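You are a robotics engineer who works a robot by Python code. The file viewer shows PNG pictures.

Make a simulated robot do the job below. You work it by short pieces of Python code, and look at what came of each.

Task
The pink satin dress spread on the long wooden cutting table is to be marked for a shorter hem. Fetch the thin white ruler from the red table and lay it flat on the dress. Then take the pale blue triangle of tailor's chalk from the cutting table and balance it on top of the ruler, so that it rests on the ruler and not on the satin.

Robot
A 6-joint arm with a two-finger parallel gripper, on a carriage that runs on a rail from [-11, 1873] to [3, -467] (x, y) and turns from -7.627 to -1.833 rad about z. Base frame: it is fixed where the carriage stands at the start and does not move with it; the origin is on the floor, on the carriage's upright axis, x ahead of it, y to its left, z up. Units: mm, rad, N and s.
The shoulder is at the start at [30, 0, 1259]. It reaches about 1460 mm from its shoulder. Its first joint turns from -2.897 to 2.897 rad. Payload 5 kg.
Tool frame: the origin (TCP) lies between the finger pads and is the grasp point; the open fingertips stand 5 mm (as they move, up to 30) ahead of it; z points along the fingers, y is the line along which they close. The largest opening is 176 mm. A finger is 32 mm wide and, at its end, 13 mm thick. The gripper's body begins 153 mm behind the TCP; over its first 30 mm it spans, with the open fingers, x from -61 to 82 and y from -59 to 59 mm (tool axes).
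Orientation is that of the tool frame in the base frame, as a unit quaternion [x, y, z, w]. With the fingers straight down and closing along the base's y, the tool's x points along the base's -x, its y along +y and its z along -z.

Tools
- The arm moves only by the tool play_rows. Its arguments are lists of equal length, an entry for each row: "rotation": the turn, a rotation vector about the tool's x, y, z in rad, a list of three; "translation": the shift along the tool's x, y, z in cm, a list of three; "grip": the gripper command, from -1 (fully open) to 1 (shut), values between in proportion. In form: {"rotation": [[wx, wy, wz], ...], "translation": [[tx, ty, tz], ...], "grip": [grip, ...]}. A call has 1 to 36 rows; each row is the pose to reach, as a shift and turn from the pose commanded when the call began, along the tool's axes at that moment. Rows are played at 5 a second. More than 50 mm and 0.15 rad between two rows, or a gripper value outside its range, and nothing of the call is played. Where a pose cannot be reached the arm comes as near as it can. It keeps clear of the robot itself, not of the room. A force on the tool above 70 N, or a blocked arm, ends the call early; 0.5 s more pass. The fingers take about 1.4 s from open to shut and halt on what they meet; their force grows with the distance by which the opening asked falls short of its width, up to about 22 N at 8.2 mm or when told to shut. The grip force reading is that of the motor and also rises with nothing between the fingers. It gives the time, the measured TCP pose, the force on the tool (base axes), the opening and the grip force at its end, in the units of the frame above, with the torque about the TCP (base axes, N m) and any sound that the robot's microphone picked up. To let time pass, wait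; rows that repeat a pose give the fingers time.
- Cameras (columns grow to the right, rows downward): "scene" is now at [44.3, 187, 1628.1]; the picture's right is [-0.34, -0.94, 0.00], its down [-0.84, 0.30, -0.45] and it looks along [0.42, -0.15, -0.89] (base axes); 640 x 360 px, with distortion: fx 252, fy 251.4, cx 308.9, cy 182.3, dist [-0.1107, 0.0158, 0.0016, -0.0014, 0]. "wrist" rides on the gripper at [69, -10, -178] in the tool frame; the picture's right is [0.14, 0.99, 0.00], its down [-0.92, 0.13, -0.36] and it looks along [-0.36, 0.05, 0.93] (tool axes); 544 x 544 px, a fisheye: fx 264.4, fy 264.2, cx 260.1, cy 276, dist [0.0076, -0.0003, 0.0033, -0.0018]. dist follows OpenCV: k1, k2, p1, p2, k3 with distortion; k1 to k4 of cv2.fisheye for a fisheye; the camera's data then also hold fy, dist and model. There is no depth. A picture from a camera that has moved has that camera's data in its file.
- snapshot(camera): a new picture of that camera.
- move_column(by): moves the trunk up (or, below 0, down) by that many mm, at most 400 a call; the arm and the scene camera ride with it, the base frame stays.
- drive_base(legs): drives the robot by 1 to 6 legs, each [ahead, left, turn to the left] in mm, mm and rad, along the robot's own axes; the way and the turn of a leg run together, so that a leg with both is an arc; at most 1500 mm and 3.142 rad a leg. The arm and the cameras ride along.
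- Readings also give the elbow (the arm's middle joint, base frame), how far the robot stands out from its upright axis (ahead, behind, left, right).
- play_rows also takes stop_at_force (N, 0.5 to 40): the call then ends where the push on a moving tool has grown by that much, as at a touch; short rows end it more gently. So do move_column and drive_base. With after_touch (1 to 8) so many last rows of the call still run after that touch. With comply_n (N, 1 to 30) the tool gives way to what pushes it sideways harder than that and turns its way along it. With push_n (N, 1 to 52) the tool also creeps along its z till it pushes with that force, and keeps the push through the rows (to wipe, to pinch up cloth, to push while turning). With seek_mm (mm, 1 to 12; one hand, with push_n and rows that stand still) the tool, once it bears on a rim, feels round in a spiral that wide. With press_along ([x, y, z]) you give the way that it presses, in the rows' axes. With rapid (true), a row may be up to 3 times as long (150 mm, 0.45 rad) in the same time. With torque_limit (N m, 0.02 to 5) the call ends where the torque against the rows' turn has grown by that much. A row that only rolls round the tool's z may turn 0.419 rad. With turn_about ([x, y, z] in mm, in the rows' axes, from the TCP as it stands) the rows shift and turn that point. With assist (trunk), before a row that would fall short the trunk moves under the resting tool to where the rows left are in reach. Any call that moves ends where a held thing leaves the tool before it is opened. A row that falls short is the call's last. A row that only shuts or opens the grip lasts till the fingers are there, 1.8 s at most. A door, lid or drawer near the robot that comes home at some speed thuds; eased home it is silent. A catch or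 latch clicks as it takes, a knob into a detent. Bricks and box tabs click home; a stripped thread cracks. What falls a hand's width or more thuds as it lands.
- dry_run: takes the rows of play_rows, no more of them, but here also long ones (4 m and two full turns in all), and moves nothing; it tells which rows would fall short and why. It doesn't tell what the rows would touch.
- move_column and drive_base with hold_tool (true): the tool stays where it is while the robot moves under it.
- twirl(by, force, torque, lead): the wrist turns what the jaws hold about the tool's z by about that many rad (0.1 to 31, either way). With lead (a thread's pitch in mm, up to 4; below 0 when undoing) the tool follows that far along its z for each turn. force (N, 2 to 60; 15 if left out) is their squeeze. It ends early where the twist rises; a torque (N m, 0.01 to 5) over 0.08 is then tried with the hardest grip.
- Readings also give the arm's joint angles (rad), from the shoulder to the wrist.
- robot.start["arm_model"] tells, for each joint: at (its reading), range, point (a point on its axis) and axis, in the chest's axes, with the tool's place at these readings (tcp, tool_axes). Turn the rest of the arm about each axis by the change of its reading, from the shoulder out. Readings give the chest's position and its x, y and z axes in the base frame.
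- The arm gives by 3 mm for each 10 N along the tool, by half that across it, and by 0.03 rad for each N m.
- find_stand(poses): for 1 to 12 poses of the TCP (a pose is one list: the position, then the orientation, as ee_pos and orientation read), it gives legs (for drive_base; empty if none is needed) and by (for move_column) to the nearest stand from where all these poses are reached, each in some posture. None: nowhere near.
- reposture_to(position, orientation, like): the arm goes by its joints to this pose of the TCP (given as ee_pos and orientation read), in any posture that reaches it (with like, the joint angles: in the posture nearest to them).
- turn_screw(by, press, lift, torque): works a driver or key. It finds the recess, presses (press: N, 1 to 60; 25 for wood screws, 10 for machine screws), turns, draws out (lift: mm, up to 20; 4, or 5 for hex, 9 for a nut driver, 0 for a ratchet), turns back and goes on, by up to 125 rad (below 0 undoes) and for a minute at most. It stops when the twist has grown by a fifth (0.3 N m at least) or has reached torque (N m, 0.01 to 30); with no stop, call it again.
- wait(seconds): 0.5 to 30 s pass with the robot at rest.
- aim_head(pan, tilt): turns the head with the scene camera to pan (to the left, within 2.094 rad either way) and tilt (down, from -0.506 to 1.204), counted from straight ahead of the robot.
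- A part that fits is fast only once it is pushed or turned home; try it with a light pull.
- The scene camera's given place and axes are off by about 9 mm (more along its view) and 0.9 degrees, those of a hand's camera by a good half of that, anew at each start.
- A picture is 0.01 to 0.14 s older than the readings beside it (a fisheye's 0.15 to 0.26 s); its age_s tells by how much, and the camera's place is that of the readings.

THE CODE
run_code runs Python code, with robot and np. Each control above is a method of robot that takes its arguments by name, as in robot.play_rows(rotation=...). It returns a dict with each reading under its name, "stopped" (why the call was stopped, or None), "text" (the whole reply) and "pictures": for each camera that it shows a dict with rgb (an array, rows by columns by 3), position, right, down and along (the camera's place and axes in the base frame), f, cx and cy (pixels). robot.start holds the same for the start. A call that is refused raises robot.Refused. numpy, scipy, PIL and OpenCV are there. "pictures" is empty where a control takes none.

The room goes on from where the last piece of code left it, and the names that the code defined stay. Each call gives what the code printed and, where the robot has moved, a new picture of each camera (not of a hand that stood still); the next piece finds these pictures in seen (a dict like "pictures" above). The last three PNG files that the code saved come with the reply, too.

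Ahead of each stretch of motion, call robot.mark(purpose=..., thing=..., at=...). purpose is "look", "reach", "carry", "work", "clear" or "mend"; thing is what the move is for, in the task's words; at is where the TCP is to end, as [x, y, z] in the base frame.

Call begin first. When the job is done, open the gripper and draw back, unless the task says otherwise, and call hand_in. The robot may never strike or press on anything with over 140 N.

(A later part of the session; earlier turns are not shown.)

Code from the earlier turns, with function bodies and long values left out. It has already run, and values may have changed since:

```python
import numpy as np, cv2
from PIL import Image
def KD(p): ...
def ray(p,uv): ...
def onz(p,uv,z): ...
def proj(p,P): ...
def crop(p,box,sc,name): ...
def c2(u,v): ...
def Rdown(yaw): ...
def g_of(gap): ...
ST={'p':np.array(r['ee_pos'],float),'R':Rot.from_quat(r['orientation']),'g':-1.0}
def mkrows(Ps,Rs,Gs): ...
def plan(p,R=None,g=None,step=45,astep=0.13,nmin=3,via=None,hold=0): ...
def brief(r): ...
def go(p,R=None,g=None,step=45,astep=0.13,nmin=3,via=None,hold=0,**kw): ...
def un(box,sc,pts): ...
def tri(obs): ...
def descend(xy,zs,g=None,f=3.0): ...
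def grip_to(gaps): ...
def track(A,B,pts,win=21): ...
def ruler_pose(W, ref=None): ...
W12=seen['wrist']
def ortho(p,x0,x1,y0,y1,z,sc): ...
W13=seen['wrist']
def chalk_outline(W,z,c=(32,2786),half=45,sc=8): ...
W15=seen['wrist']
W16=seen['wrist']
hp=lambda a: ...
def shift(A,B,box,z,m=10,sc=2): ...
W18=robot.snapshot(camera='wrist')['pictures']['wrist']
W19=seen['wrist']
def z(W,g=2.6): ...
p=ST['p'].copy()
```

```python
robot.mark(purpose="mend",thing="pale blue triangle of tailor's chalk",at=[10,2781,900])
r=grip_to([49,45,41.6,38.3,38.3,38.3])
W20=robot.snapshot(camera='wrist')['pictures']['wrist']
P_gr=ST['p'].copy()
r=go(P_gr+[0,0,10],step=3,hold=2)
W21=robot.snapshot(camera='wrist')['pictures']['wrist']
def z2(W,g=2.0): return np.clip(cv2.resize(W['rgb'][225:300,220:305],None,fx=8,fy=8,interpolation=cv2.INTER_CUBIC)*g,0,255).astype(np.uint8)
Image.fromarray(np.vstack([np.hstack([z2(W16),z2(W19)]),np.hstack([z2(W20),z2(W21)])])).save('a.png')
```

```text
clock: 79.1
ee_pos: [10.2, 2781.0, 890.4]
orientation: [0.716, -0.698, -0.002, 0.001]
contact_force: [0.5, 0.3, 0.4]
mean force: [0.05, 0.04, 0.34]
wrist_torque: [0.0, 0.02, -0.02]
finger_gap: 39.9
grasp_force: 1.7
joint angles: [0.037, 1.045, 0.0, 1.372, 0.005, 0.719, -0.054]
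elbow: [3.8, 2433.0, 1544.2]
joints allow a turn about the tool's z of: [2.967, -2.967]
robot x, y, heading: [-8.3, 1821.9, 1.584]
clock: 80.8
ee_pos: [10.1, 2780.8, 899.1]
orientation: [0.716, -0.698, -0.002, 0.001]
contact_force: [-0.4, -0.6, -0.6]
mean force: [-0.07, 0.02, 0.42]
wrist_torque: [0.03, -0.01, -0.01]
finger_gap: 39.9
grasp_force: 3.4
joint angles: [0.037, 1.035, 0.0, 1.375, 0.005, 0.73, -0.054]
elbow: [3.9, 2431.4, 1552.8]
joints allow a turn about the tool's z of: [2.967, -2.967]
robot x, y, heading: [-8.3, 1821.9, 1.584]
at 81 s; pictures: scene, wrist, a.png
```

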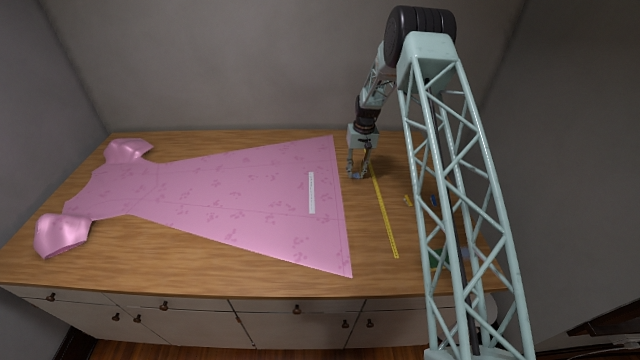

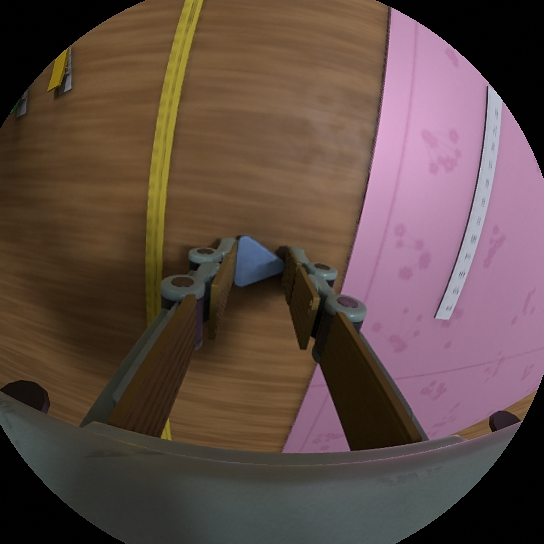

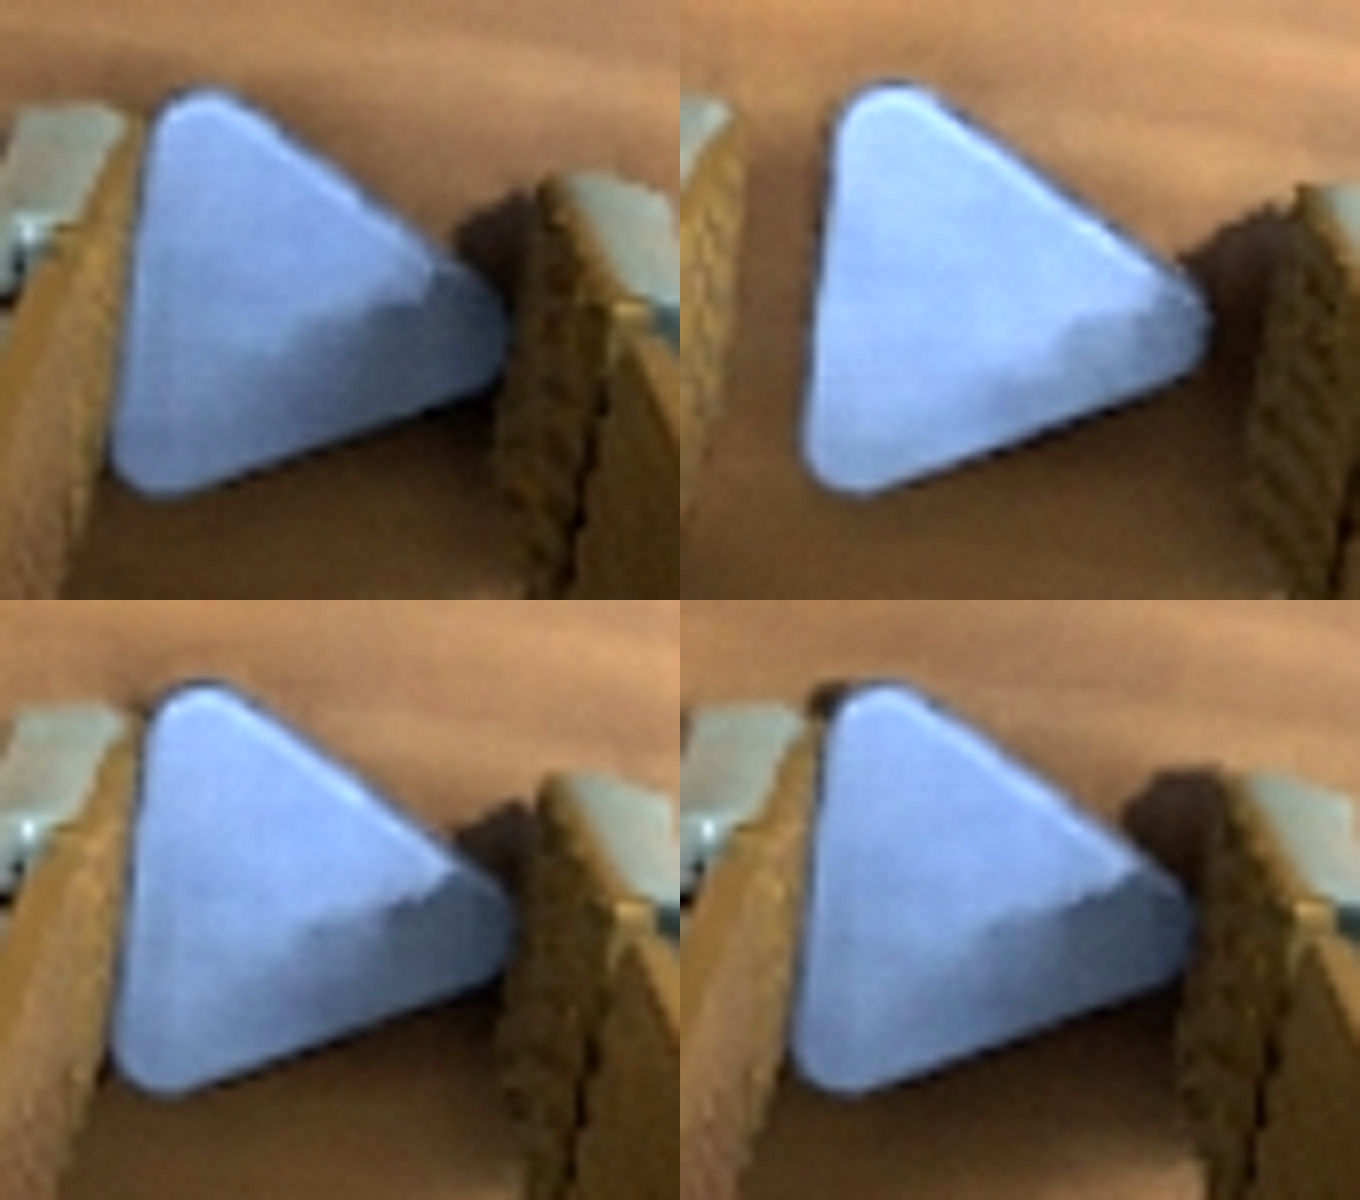

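```python
def chalk_px(W):
    f=cv2.resize(W['rgb'][225:300,220:305],None,fx=8,fy=8,interpolation=cv2.INTER_CUBIC).astype(np.float32)
    f=cv2.GaussianBlur(f,(0,0),3); d=(f[...,2]-f[...,0])/(f[...,2]+f[...,0]+10)
    m=(d>0.1).astype(np.uint8); cs,_=cv2.findContours(m,cv2.RETR_EXTERNAL,cv2.CHAIN_APPROX_NONE); k=max(cs,key=cv2.contourArea)
    M=cv2.moments(k); return un((220,225),8,[(M['m10']/M['m00'],M['m01']/M['m00'])])[0], M['m00']/64
for W in (W16,W20,W21,seen['wrist']): print(chalk_px(W))
```

```text
(array([254.35 , 262.856]), 1587.25)
(array([254.472, 262.204]), 1622.0703125)
(array([254.442, 262.228]), 1633.109375)
(array([254.413, 262.224]), 1626.5234375)
at 81 s; pictures: none, as the robot has not moved
```

```python
robot.mark(purpose="carry",thing="pale blue triangle of tailor's chalk",at=[-203.5,2680,893.5])
r=go([-203.5,2680,905],Rdown(np.pi/2+0.008),None,step=20,via=[-80,2738,922],hold=1)
W22=robot.snapshot(camera='wrist')['pictures']['wrist']
Image.fromarray(np.clip(cv2.resize(W22['rgb'][195:330,200:325],None,fx=8,fy=8,interpolation=cv2.INTER_CUBIC)*1.3,0,255).astype(np.uint8)).save('a.png')
```

```text
clock: 84.9
ee_pos: [-203.2, 2679.9, 903.4]
orientation: [0.71, -0.704, 0.0, -0.001]
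contact_force: [0.0, 0.5, 0.5]
wrist_torque: [-0.02, -0.06, 0.01]
finger_gap: 39.9
grasp_force: 2.8
joint angles: [-0.215, 0.944, 0.0, 1.606, -0.002, 0.592, 0.223]
elbow: [-136.5, 2387.9, 1602.9]
joints allow a turn about the tool's z of: [2.793, -3.142]
robot x, y, heading: [-8.3, 1821.9, 1.584]
at 85 s; pictures: scene, wrist, a.png
```

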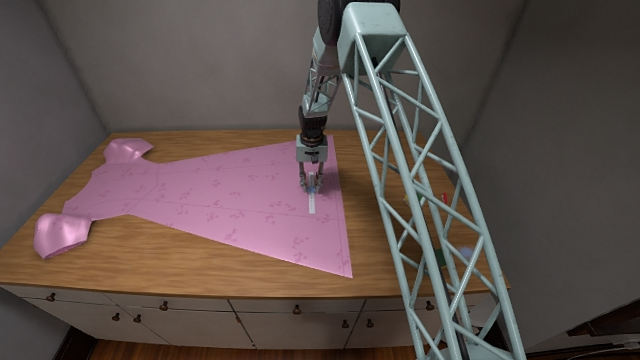

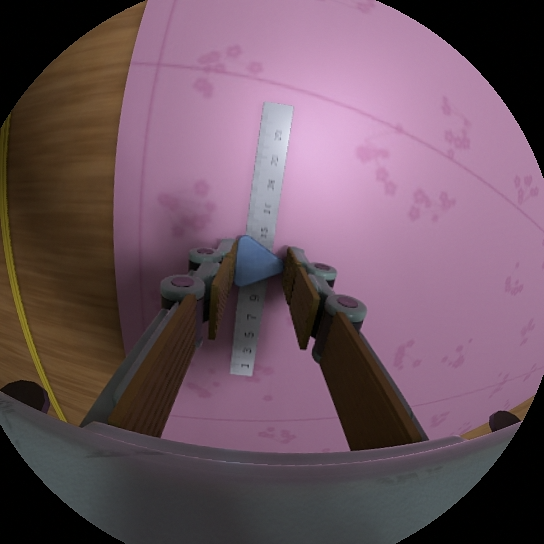

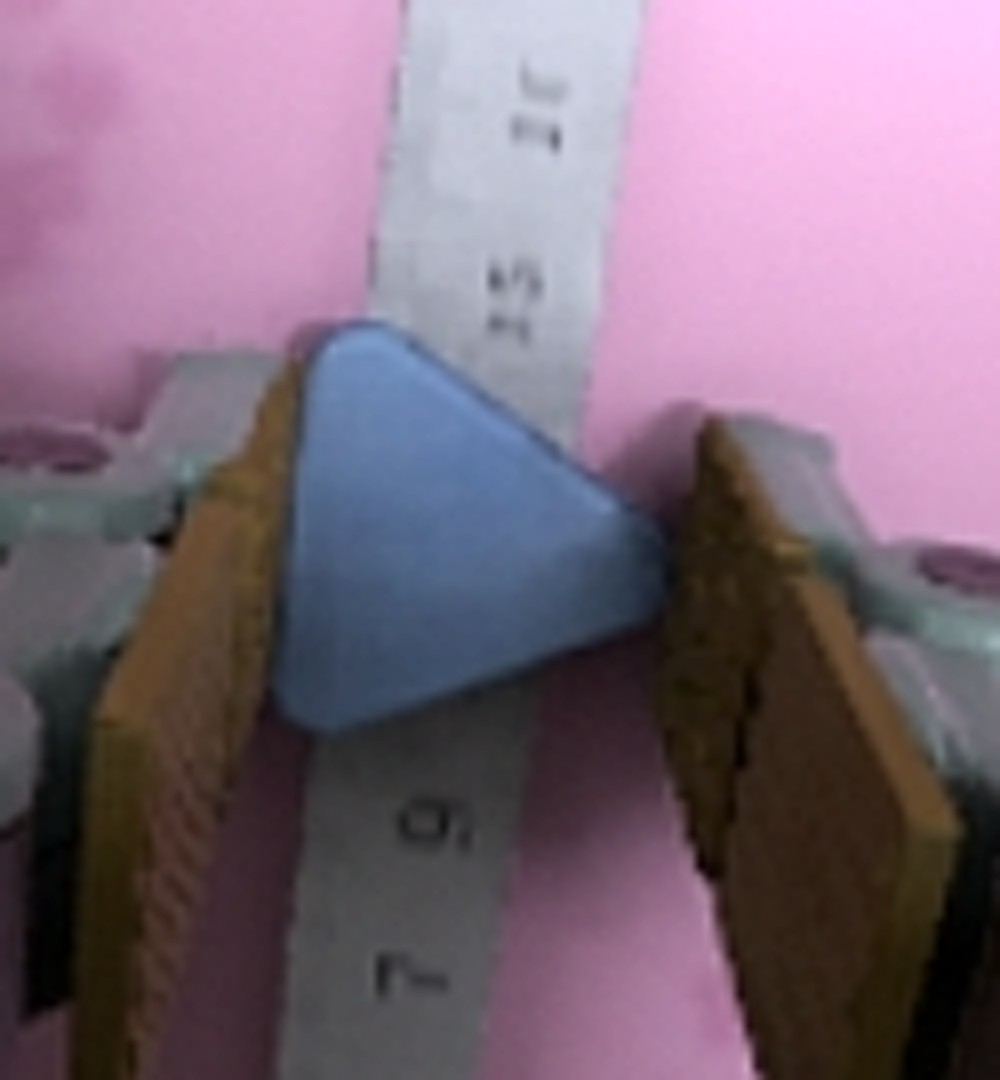

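```python
robot.mark(purpose="carry",thing="pale blue triangle of tailor's chalk",at=[-204.8,2680,893.2])
r=descend([-204.8,2680],[903,900.5,898,896.5]+list(np.arange(895.5,888.5,-0.7)),f=2.0)
W23=robot.snapshot(camera='wrist')['pictures']['wrist']
Image.fromarray(np.clip(cv2.resize(W23['rgb'][195:330,200:325],None,fx=8,fy=8,interpolation=cv2.INTER_CUBIC)*1.3,0,255).astype(np.uint8)).save('a.png')
```

```text
STOPPED stopped in row 7: the force on the tool changed by as much as was asked; the commanded pose now lies on the row's line, as far along as the tool got
clock: 86.7
ee_pos: [-204.3, 2680.0, 895.0]
orientation: [0.71, -0.704, 0.0, 0.0]
contact_force: [0.8, 0.5, -0.8]
wrist_torque: [-0.02, 0.0, -0.01]
finger_gap: 39.2
grasp_force: 1.8
joint angles: [-0.216, 0.956, 0.0, 1.606, 0.0, 0.581, 0.222]
elbow: [-137.2, 2393.0, 1596.5]
joints allow a turn about the tool's z of: [2.793, -3.142]
robot x, y, heading: [-8.3, 1821.9, 1.584]
stopped in row 7: the force on the tool changed by as much as was asked; the commanded pose now lies on the row's line, as far along as the tool got
at 87 s; pictures: scene, wrist, a.png
```

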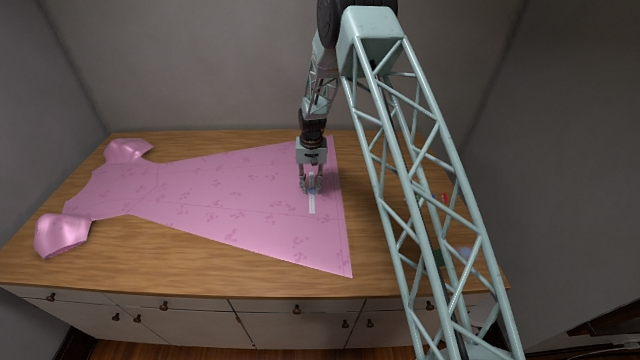

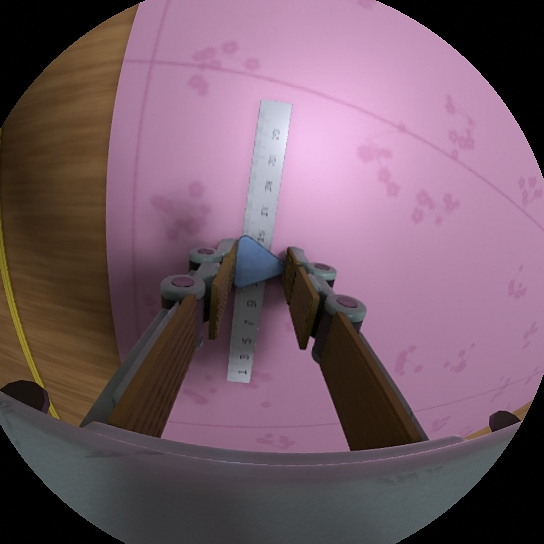

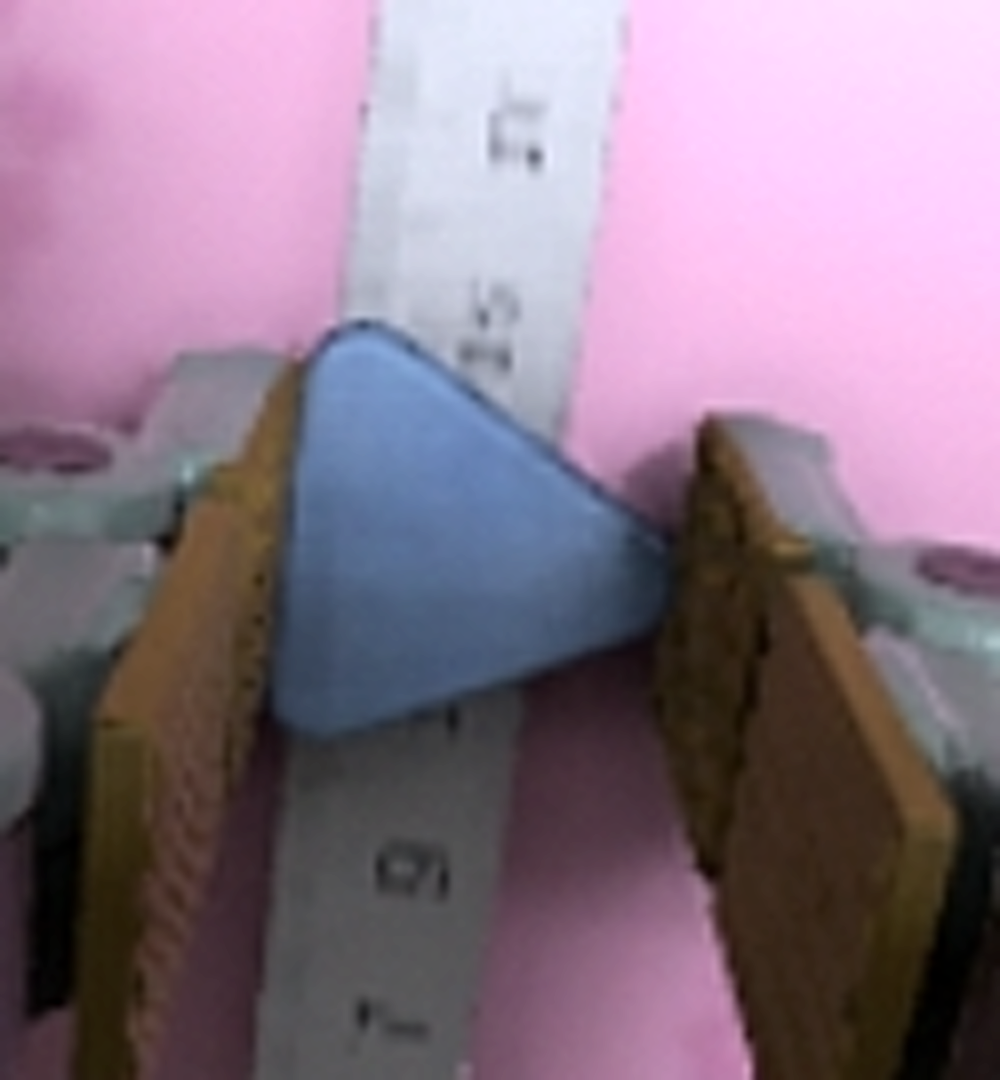

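```python
P_c=ST['p'].copy()
robot.mark(purpose="clear",thing="pale blue triangle of tailor's chalk",at=(P_c+[0,0,22]).tolist())
dz=[-0.4,-0.5,-0.5,-0.5,-0.5,0,3,10,22]; gp=[38.3,42,46,51,57,62,66,70,74]
rows=mkrows([P_c+[0,0,d] for d in dz],[ST['R']]*len(dz),[g_of(x) for x in gp])
r=robot.play_rows(**rows); brief(r); print(r['stopped']); ST.update(p=P_c+[0,0,dz[-1]],g=g_of(gp[-1]))
W24=robot.snapshot(camera='wrist')['pictures']['wrist']
Image.fromarray(np.clip(cv2.resize(W24['rgb'][195:330,200:325],None,fx=8,fy=8,interpolation=cv2.INTER_CUBIC)*1.2,0,255).astype(np.uint8)).save('a.png')
if not r['stopped']:
    robot.mark(purpose="clear",thing="pale blue triangle of tailor's chalk",at=[60,2660,1030])
    r=go([60,2660,1030],None,-1.0,step=42,via=[-190,2680,1020],hold=1)
```

```text
clock: 89.0
ee_pos: [-205.2, 2679.5, 917.3]
orientation: [0.71, -0.704, 0.0, -0.001]
contact_force: [0.3, 0.8, -0.2]
wrist_torque: [-0.05, -0.03, 0.01]
finger_gap: 73.9
grasp_force: 0.1
joint angles: [-0.216, 0.929, 0.0, 1.609, 0.0, 0.602, 0.222]
elbow: [-137.3, 2381.5, 1612.1]
joints allow a turn about the tool's z of: [2.793, -3.142]
robot x, y, heading: [-8.3, 1821.9, 1.584]
None
clock: 92.2
ee_pos: [60.0, 2658.6, 1030.5]
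orientation: [0.71, -0.704, -0.001, 0.002]
contact_force: [0.6, -0.5, -0.5]
wrist_torque: [-0.06, 0.0, 0.01]
finger_gap: 174.5
grasp_force: 0.1
joint angles: [0.101, 0.759, 0.0, 1.696, 0.005, 0.686, -0.099]
elbow: [32.7, 2329.2, 1699.3]
joints allow a turn about the tool's z of: [2.967, -2.793]
robot x, y, heading: [-8.2, 1821.9, 1.584]
at 92 s; pictures: scene, wrist, a.png
```

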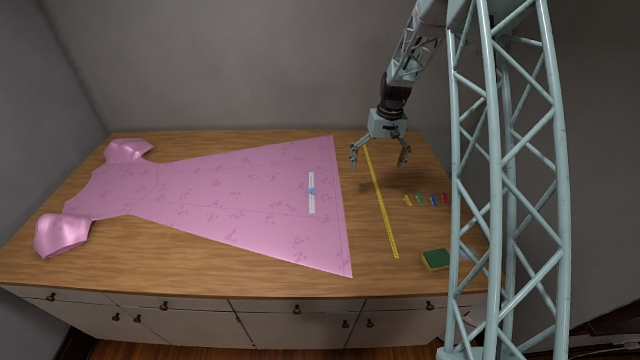

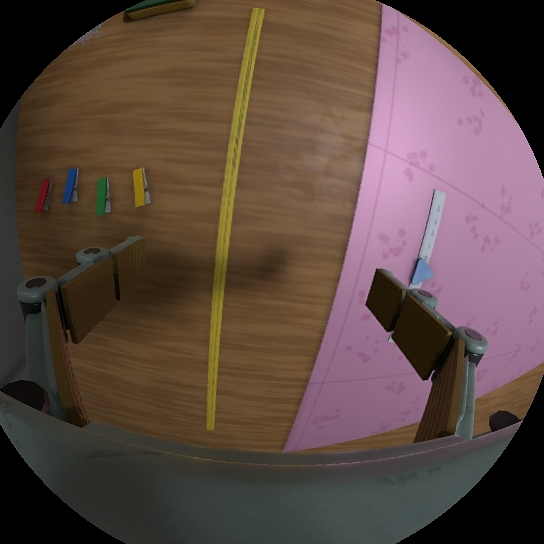

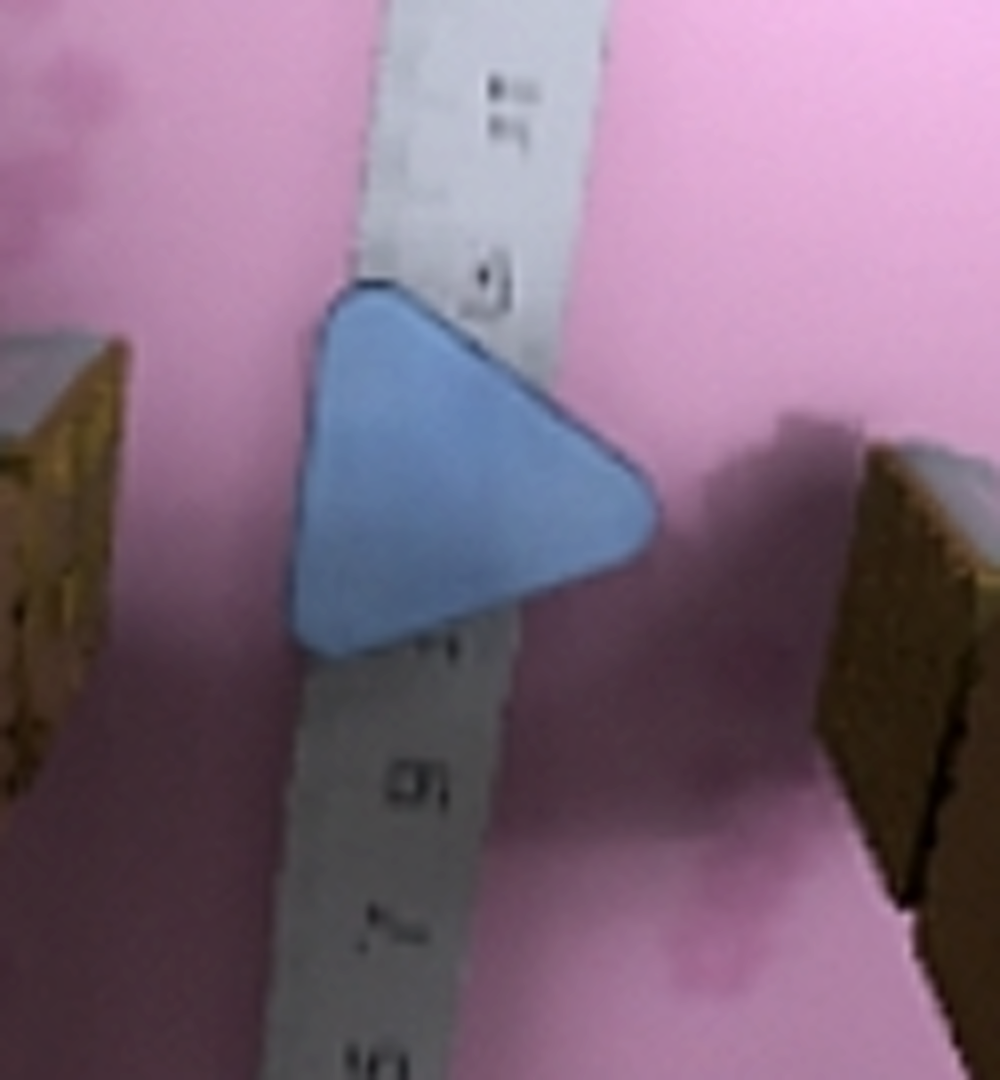

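```python
W25=seen['wrist']; S25=seen['scene']
Image.fromarray(np.hstack([ortho(W24,-245,-155,2630,2730,866,7),ortho(W25,-245,-155,2630,2730,866,7)])).save('a.png')
crop(S25,(280,160,345,225),12,'b.png')
```

```text
at 92 s; pictures: a.png, b.png
```

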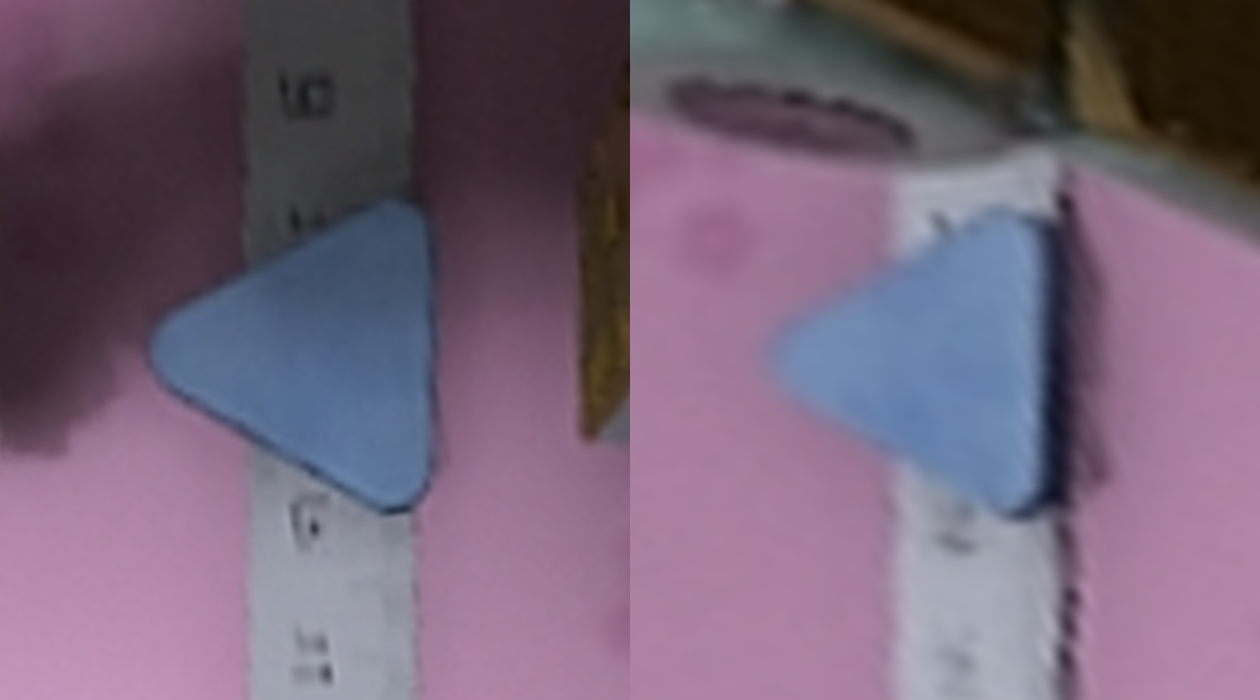

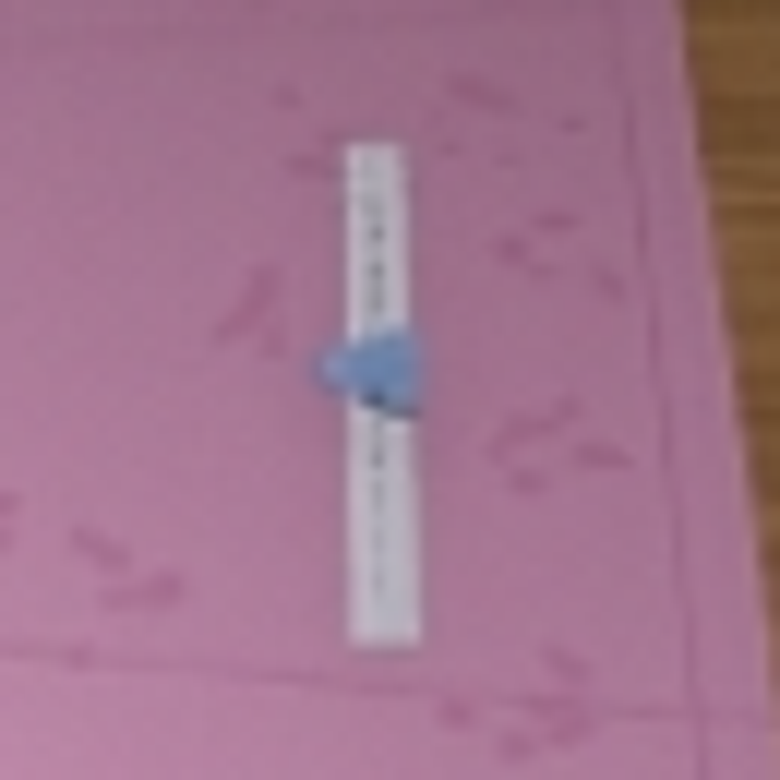

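Request:
hand_in()

```text
Handed in.
```

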